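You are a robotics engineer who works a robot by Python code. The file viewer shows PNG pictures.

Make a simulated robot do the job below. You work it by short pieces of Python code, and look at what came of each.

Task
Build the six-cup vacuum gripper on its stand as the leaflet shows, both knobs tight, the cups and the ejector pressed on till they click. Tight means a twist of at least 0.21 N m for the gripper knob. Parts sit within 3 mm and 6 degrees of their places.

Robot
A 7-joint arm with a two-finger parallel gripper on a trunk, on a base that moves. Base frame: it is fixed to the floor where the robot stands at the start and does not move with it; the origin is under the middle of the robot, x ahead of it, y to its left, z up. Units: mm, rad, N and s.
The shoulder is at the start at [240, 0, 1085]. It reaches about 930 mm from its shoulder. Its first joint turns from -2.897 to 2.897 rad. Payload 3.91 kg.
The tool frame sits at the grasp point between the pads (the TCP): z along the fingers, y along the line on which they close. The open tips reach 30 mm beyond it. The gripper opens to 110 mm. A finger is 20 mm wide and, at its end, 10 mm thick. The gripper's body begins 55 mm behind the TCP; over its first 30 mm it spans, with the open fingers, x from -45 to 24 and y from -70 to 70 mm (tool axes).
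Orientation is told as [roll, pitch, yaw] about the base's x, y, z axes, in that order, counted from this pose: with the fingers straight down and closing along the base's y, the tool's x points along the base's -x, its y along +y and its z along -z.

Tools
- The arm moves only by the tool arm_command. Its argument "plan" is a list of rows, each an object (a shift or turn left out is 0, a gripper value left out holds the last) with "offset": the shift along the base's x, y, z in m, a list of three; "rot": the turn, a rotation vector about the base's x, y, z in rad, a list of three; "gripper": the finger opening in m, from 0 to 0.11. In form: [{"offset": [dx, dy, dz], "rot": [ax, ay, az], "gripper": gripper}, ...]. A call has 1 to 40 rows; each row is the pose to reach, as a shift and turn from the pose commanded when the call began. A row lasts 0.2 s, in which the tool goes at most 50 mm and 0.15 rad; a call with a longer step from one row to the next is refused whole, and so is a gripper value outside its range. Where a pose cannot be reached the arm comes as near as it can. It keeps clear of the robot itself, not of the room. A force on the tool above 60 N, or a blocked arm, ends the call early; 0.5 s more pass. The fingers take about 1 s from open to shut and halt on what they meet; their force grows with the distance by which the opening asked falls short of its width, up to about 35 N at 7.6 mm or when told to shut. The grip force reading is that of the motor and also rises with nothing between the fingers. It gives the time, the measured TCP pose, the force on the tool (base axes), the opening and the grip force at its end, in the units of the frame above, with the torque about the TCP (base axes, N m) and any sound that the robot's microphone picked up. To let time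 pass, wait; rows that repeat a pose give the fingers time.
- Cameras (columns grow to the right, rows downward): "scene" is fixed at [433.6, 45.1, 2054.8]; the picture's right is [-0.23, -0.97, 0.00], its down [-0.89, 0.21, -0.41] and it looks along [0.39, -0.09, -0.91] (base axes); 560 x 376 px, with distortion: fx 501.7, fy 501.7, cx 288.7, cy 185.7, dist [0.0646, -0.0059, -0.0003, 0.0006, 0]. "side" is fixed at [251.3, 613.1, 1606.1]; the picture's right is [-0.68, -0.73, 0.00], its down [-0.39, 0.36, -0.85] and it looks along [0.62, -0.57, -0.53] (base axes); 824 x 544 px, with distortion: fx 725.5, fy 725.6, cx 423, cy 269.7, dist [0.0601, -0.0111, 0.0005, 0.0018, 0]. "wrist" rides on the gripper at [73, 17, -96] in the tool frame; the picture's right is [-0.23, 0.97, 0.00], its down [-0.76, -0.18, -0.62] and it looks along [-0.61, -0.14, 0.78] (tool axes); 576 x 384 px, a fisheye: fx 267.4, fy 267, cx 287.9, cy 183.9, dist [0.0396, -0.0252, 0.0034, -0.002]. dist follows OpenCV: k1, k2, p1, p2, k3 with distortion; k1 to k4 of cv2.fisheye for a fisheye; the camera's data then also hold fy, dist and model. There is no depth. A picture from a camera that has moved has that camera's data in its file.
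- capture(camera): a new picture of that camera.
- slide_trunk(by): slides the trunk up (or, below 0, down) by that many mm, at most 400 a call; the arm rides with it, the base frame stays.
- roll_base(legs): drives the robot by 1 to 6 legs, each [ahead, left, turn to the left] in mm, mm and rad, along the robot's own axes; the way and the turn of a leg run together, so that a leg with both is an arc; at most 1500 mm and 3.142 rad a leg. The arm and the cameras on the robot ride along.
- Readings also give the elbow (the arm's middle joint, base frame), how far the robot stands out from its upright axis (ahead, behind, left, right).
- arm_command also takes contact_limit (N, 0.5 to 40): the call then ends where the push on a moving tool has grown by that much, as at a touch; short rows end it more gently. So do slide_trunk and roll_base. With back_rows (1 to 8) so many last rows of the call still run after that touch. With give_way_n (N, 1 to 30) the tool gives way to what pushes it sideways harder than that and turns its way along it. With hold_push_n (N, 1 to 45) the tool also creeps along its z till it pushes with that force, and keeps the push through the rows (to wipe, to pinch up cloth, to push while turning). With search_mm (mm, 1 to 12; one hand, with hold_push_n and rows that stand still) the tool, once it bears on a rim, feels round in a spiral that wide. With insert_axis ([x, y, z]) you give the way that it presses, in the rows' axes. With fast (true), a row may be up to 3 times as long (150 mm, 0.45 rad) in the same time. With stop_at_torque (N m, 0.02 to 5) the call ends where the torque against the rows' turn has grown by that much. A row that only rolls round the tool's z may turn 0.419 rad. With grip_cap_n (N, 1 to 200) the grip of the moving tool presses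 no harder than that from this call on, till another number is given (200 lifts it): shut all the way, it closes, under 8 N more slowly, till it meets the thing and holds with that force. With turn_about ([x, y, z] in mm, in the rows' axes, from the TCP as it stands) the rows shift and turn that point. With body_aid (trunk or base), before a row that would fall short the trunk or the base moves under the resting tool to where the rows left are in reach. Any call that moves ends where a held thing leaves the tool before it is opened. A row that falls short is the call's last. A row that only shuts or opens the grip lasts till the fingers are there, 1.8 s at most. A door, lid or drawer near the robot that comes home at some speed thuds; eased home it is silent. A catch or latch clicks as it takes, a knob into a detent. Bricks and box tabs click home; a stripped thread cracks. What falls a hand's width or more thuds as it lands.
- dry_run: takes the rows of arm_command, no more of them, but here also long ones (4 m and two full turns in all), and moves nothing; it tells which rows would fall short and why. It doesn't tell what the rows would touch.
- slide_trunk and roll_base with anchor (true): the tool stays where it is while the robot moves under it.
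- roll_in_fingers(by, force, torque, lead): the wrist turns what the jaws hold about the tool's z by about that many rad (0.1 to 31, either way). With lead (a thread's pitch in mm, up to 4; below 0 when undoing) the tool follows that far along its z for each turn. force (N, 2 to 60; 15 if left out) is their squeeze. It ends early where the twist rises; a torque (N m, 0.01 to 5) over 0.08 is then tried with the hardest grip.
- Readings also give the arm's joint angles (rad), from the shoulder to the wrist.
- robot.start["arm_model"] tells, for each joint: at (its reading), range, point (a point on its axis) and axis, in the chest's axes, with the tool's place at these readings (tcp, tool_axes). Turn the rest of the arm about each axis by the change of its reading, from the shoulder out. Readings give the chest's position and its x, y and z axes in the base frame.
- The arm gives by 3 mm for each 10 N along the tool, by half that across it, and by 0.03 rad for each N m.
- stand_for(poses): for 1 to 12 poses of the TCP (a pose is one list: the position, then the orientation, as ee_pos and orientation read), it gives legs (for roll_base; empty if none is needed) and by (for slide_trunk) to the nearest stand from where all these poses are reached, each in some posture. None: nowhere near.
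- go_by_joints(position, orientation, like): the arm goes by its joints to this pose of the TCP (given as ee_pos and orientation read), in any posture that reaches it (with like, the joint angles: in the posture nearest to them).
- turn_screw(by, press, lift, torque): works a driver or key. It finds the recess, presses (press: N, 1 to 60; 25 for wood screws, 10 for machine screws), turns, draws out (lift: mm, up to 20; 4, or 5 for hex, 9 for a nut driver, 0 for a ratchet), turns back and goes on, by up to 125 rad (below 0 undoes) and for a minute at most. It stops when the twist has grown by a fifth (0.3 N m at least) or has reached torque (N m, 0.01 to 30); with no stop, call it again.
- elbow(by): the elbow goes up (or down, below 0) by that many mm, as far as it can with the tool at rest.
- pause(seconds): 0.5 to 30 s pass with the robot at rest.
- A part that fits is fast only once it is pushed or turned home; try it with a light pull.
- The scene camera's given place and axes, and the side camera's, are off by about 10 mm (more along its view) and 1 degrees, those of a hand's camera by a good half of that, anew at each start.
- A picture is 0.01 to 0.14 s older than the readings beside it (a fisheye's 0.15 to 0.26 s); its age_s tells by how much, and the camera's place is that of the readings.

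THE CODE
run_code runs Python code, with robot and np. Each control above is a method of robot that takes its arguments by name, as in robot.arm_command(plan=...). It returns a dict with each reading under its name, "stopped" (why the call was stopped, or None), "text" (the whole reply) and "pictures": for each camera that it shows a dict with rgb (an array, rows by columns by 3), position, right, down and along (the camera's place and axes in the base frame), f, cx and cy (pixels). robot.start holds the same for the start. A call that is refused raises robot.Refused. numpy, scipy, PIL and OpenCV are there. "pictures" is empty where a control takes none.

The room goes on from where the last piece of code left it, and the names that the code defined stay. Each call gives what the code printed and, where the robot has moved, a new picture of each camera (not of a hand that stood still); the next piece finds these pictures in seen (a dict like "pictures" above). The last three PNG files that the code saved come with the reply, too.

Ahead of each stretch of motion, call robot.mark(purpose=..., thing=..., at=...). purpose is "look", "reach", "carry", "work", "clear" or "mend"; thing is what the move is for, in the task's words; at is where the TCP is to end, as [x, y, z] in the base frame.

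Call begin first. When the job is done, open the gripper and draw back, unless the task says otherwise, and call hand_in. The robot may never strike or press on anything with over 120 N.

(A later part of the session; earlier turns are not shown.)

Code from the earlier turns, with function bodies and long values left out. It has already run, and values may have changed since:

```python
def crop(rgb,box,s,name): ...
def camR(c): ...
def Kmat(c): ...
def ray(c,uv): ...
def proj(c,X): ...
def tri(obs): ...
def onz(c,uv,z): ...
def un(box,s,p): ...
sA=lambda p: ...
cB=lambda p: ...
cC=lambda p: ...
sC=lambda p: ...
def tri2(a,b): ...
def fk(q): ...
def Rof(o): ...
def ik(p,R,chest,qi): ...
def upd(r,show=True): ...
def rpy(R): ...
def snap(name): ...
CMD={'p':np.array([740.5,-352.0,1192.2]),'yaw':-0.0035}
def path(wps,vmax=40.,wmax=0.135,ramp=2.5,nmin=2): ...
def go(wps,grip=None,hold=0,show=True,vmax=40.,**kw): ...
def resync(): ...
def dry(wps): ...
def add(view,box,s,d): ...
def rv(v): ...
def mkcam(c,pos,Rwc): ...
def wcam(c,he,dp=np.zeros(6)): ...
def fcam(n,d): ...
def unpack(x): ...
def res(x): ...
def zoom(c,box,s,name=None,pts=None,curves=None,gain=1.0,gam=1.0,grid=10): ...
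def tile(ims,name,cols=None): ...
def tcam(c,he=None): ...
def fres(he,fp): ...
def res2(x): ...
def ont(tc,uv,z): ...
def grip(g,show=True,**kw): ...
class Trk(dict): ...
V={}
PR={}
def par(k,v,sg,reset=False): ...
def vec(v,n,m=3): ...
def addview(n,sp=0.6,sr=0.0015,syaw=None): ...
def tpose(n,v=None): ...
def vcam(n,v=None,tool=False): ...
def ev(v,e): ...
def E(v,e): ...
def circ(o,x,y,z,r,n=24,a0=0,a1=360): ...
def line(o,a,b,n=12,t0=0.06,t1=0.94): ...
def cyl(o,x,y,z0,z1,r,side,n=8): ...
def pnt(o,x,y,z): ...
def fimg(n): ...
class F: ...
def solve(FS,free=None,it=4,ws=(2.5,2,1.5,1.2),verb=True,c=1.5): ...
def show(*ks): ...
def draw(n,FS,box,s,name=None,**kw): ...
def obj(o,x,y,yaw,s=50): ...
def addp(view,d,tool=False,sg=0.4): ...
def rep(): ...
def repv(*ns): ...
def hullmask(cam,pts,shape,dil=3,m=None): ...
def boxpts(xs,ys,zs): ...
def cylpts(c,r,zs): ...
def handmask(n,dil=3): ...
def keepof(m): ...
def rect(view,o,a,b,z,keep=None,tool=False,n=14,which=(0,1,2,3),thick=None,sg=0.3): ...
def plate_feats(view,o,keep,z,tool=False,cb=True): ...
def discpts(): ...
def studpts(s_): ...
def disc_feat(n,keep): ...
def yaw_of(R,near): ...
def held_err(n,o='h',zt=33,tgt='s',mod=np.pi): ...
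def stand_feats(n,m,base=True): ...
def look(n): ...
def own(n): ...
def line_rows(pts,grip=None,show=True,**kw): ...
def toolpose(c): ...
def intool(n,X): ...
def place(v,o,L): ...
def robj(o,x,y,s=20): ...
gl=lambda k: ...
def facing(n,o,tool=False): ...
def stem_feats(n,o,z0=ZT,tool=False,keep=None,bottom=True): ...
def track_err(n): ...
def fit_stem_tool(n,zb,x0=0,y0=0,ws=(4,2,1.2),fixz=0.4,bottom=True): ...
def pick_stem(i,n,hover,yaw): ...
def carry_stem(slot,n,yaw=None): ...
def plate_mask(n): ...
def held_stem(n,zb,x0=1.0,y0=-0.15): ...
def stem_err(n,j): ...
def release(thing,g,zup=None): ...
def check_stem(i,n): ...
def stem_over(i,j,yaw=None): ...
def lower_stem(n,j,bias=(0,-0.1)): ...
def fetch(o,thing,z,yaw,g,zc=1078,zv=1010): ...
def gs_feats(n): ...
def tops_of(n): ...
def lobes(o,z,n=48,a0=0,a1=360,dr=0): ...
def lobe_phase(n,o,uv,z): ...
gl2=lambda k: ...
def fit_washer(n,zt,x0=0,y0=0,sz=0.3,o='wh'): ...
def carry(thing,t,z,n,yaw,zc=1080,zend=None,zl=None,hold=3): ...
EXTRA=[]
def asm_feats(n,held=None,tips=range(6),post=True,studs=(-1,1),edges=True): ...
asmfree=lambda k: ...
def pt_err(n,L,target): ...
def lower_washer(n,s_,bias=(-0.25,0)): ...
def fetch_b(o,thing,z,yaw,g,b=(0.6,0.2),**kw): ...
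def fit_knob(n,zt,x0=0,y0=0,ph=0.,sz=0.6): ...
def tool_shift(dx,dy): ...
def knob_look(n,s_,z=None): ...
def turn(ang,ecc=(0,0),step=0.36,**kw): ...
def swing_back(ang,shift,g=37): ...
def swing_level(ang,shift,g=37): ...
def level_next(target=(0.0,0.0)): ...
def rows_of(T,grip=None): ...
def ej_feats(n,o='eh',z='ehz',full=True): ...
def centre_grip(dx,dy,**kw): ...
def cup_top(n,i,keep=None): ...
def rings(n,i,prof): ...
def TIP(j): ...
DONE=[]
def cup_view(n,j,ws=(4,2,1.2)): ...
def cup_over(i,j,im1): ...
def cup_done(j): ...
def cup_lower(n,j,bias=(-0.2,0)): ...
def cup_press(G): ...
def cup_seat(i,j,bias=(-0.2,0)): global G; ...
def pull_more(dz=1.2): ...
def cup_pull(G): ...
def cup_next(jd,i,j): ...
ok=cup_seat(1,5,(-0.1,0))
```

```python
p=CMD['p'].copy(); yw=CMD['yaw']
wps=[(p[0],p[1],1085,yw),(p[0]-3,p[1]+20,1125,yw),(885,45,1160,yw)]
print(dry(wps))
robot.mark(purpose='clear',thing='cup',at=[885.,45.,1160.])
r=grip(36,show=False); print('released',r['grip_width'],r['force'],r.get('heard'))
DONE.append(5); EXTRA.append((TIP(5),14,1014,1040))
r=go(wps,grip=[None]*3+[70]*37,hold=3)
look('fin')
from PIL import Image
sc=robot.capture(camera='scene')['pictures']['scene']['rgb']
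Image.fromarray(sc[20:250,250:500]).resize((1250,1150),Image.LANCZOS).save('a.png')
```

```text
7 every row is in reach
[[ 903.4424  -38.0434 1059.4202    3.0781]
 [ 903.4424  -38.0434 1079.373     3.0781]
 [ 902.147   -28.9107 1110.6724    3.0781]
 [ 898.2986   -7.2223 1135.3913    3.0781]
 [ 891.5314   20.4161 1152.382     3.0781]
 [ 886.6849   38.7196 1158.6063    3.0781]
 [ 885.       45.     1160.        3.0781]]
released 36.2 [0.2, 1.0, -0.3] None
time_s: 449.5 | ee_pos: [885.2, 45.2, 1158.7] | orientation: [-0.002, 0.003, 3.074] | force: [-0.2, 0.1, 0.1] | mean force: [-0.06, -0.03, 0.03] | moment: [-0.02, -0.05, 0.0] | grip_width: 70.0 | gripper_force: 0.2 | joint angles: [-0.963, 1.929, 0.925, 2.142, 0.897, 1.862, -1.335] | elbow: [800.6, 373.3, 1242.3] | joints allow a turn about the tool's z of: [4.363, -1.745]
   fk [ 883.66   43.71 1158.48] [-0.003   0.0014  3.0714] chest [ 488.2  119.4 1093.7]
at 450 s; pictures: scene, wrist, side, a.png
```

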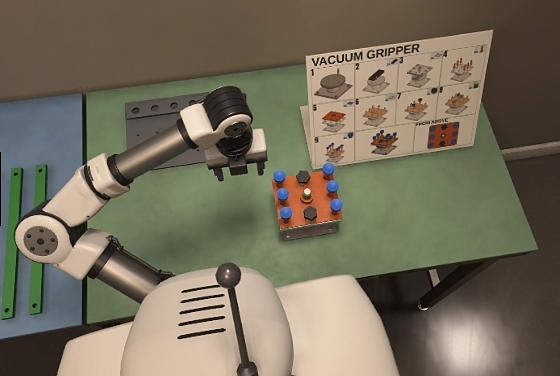

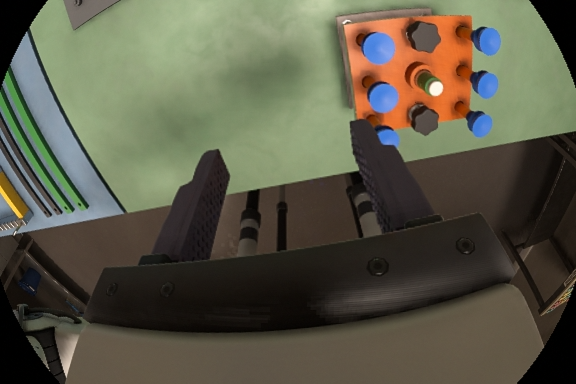

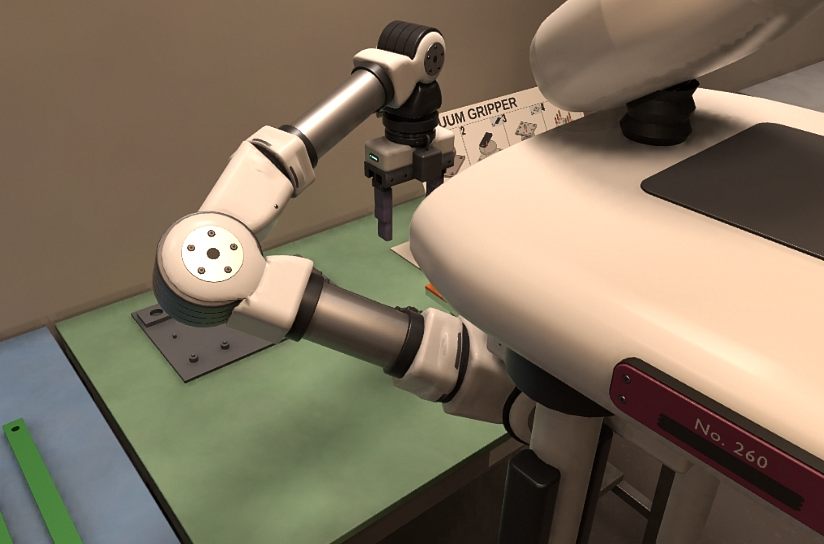

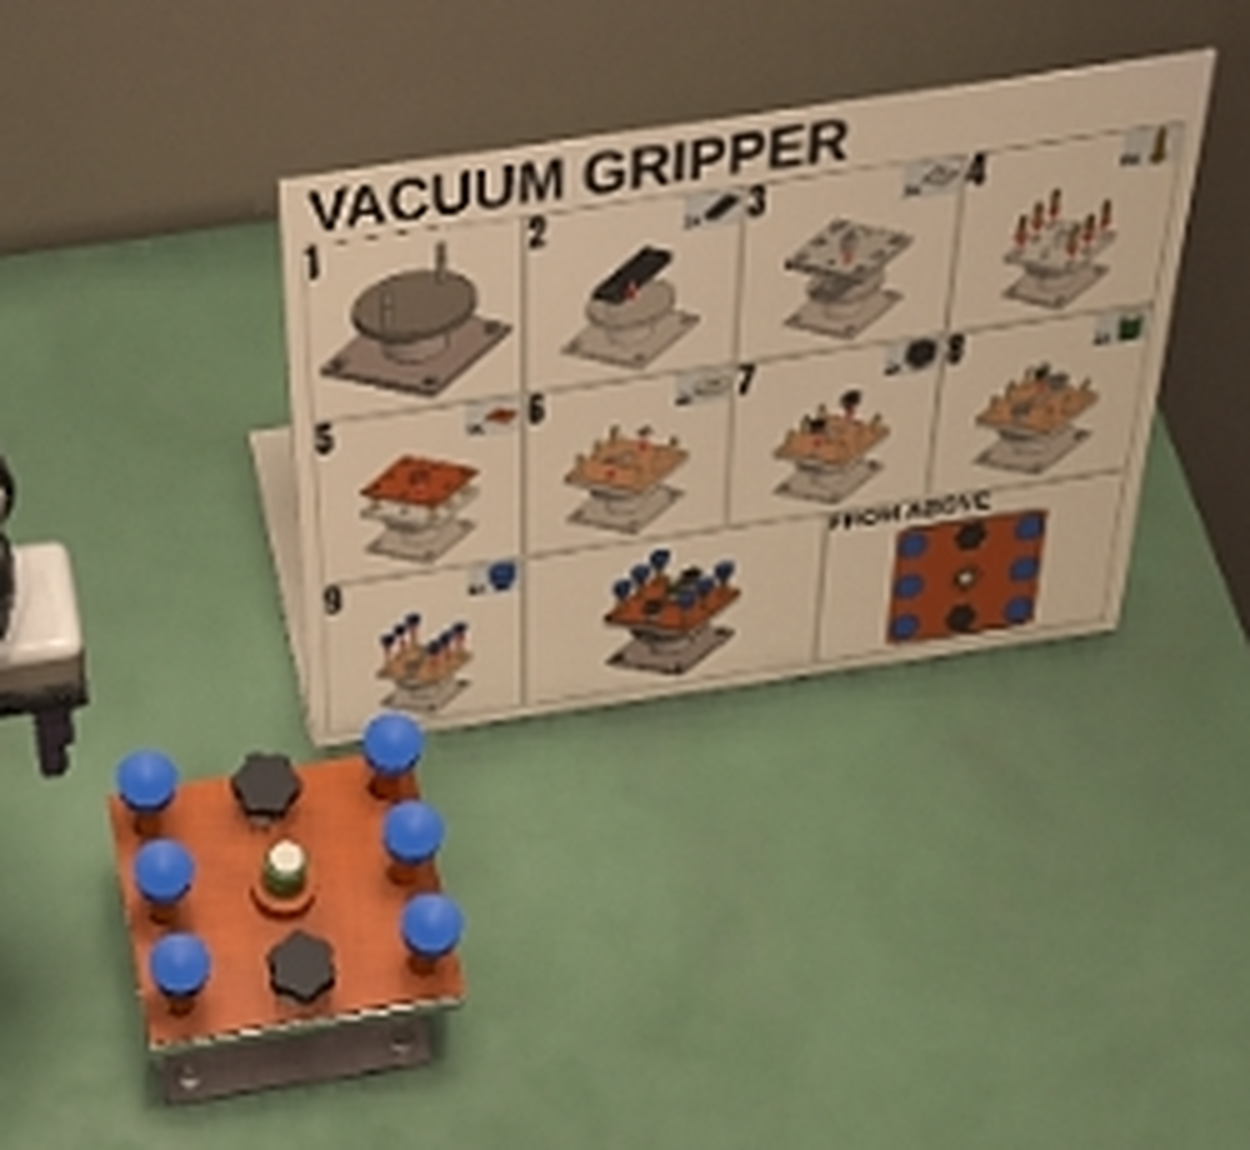

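```python
n='fin'
for i in range(3): PR[n+'p%d'%i]=(0,1.0)
from PIL import Image
# mask of the open fingers
import cv2
m=np.zeros((384,576),np.uint8)
cv2.fillPoly(m,[np.array([(346,116),(368,116),(382,140),(402,146),(445,220),(576,200),(576,384),(0,384),(0,280),(380,230)],np.int32)],1)
k=keepof(m.astype(handmask(n).dtype))
fs=[]
for j in range(6):
    t=TIP(j); par('z%dx'%j,t[0],0.3,True); par('z%dy'%j,t[1],0.3,True); par('z%dyaw'%j,0,0,True); par('z%dh'%j,1038.8,3,True)
    fs.append(F(n,circ('z%d'%j,0,0,'z%dh'%j,'cr',30),'lip%d'%j,True,keep=k,thr=0.04))
mm=m.astype(handmask(n).dtype).copy()
for c_,r_,z0,z1 in EXTRA: hullmask(vcam(n),cylpts(c_,r_,(z0,z1)),mm.shape,1,mm)
A=rect(n,'os','oa','ob','osz',keepof(mm),thick=5,n=24)
ow=own(n)
solve(fs+A,free=lambda q: ow(q) or (q[0]=='z' and q[1:2].isdigit() and len(q)==3),ws=(4,2,1.2),verb=False)
for j in range(6): print(j,round(V['z%dh'%j],2),(np.array([V['z%dx'%j],V['z%dy'%j]])-TIP(j)).round(2),len(fs[j].res(V)))
print(vec(V,n+'p').round(2))
draw(n,fs+A,(325,0,525,160),6,'a.png',gam=0.9)
```

```text
0 1038.8 [0. 0.] 0
1 1038.8 [0. 0.] 0
2 1038.8 [0. 0.] 0
3 1038.8 [0. 0.] 0
4 1038.8 [0. 0.] 0
5 1038.8 [0. 0.] 0
[ 0.22 -0.84  0.43]
at 450 s; pictures: a.png
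```

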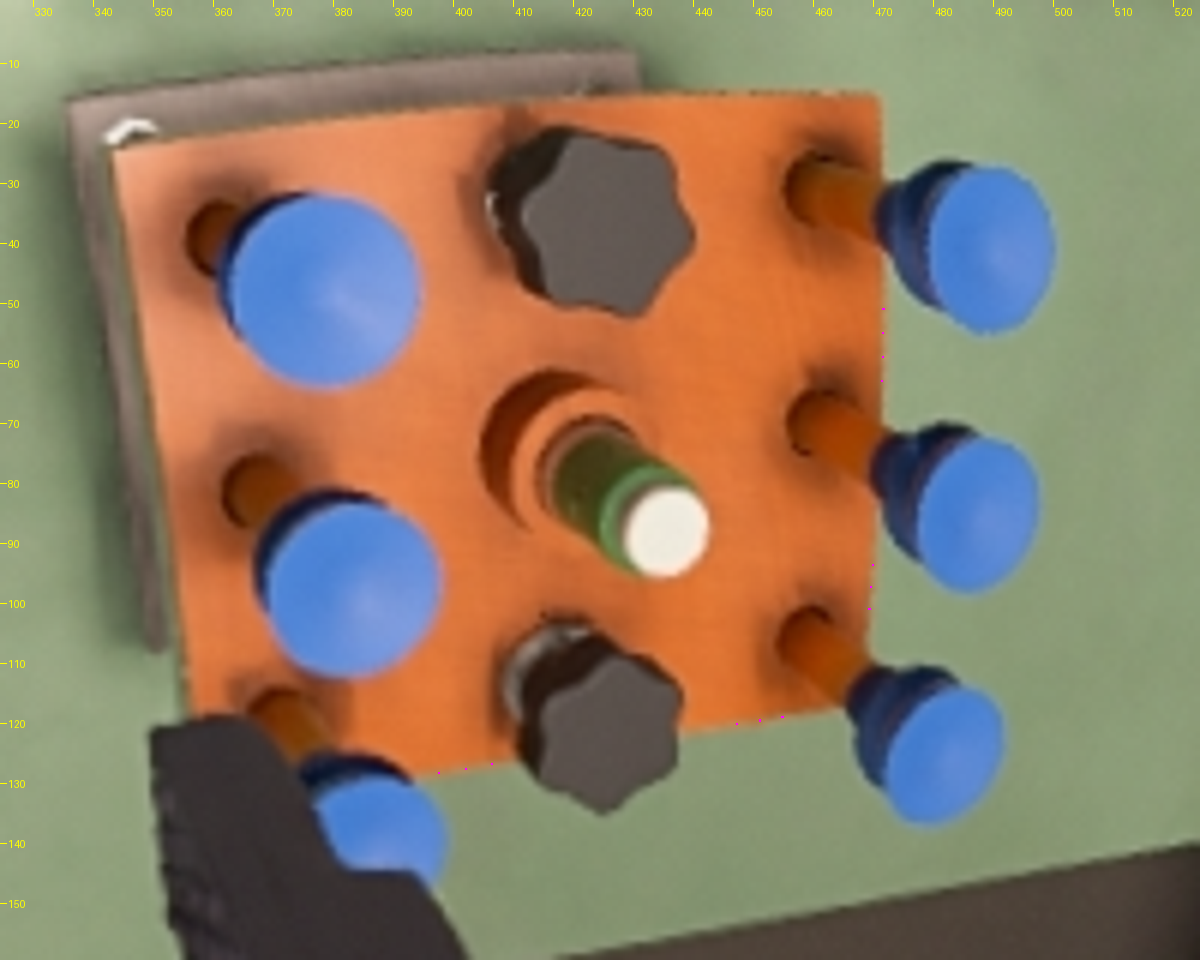

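```python
fs=[F(n,circ('z%d'%j,0,0,'z%dh'%j,'cr',30),'lip%d'%j,keep=k,thr=0.04) for j in range(6)]
A=rect(n,'os','oa','ob','osz',keepof(mm),thick=5,n=24)+[F(n,circ('os',0,0,'osz+oh','oR',24),'ring',keep=keepof(mm),thr=0.04)]
solve(fs+A,free=lambda q: ow(q) or (q[0]=='z' and q[1:2].isdigit() and len(q)==3),ws=(3,2,1.2),verb=False)
for j in range(6): print(j,round(V['z%dh'%j],2),(np.array([V['z%dx'%j],V['z%dy'%j]])-TIP(j)).round(2),len(fs[j].res(V)))
print(vec(V,n+'p').round(2))
draw(n,fs+A,(325,0,525,160),6,'a.png',gam=0.9)
```

```text
0 1039.53 [ 0.02 -0.08] 30
1 1040.08 [ 0.22 -0.2 ] 30
2 1039.69 [-0.14  0.02] 30
3 1039.15 [ 0.24 -0.44] 12
4 1039.65 [0.13 0.31] 30
5 1039.9 [ 0.14 -0.15] 30
[ 0.12 -0.43  0.6 ]
at 450 s; pictures: a.png
```

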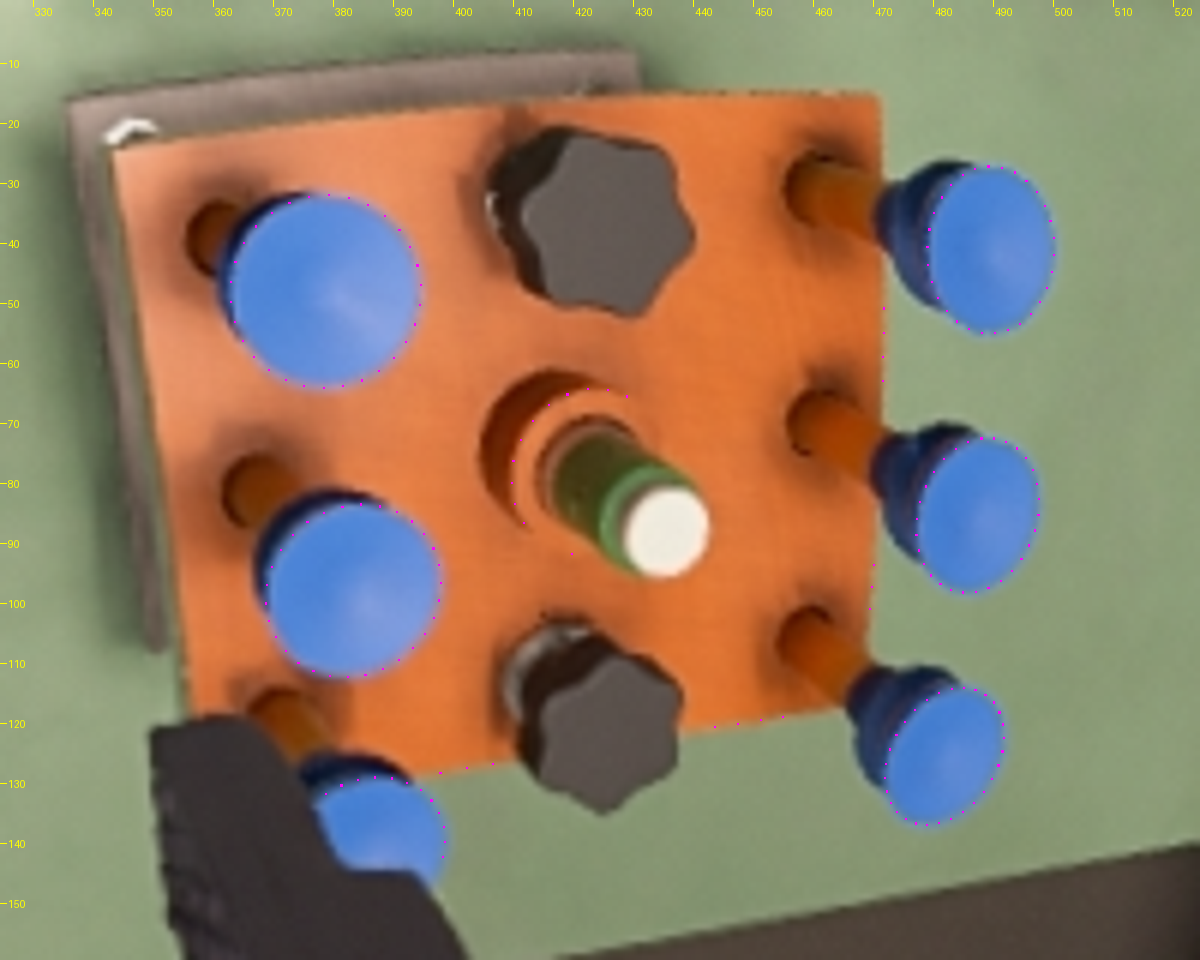

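Request:
hand_in()

```text
Handed in.
```

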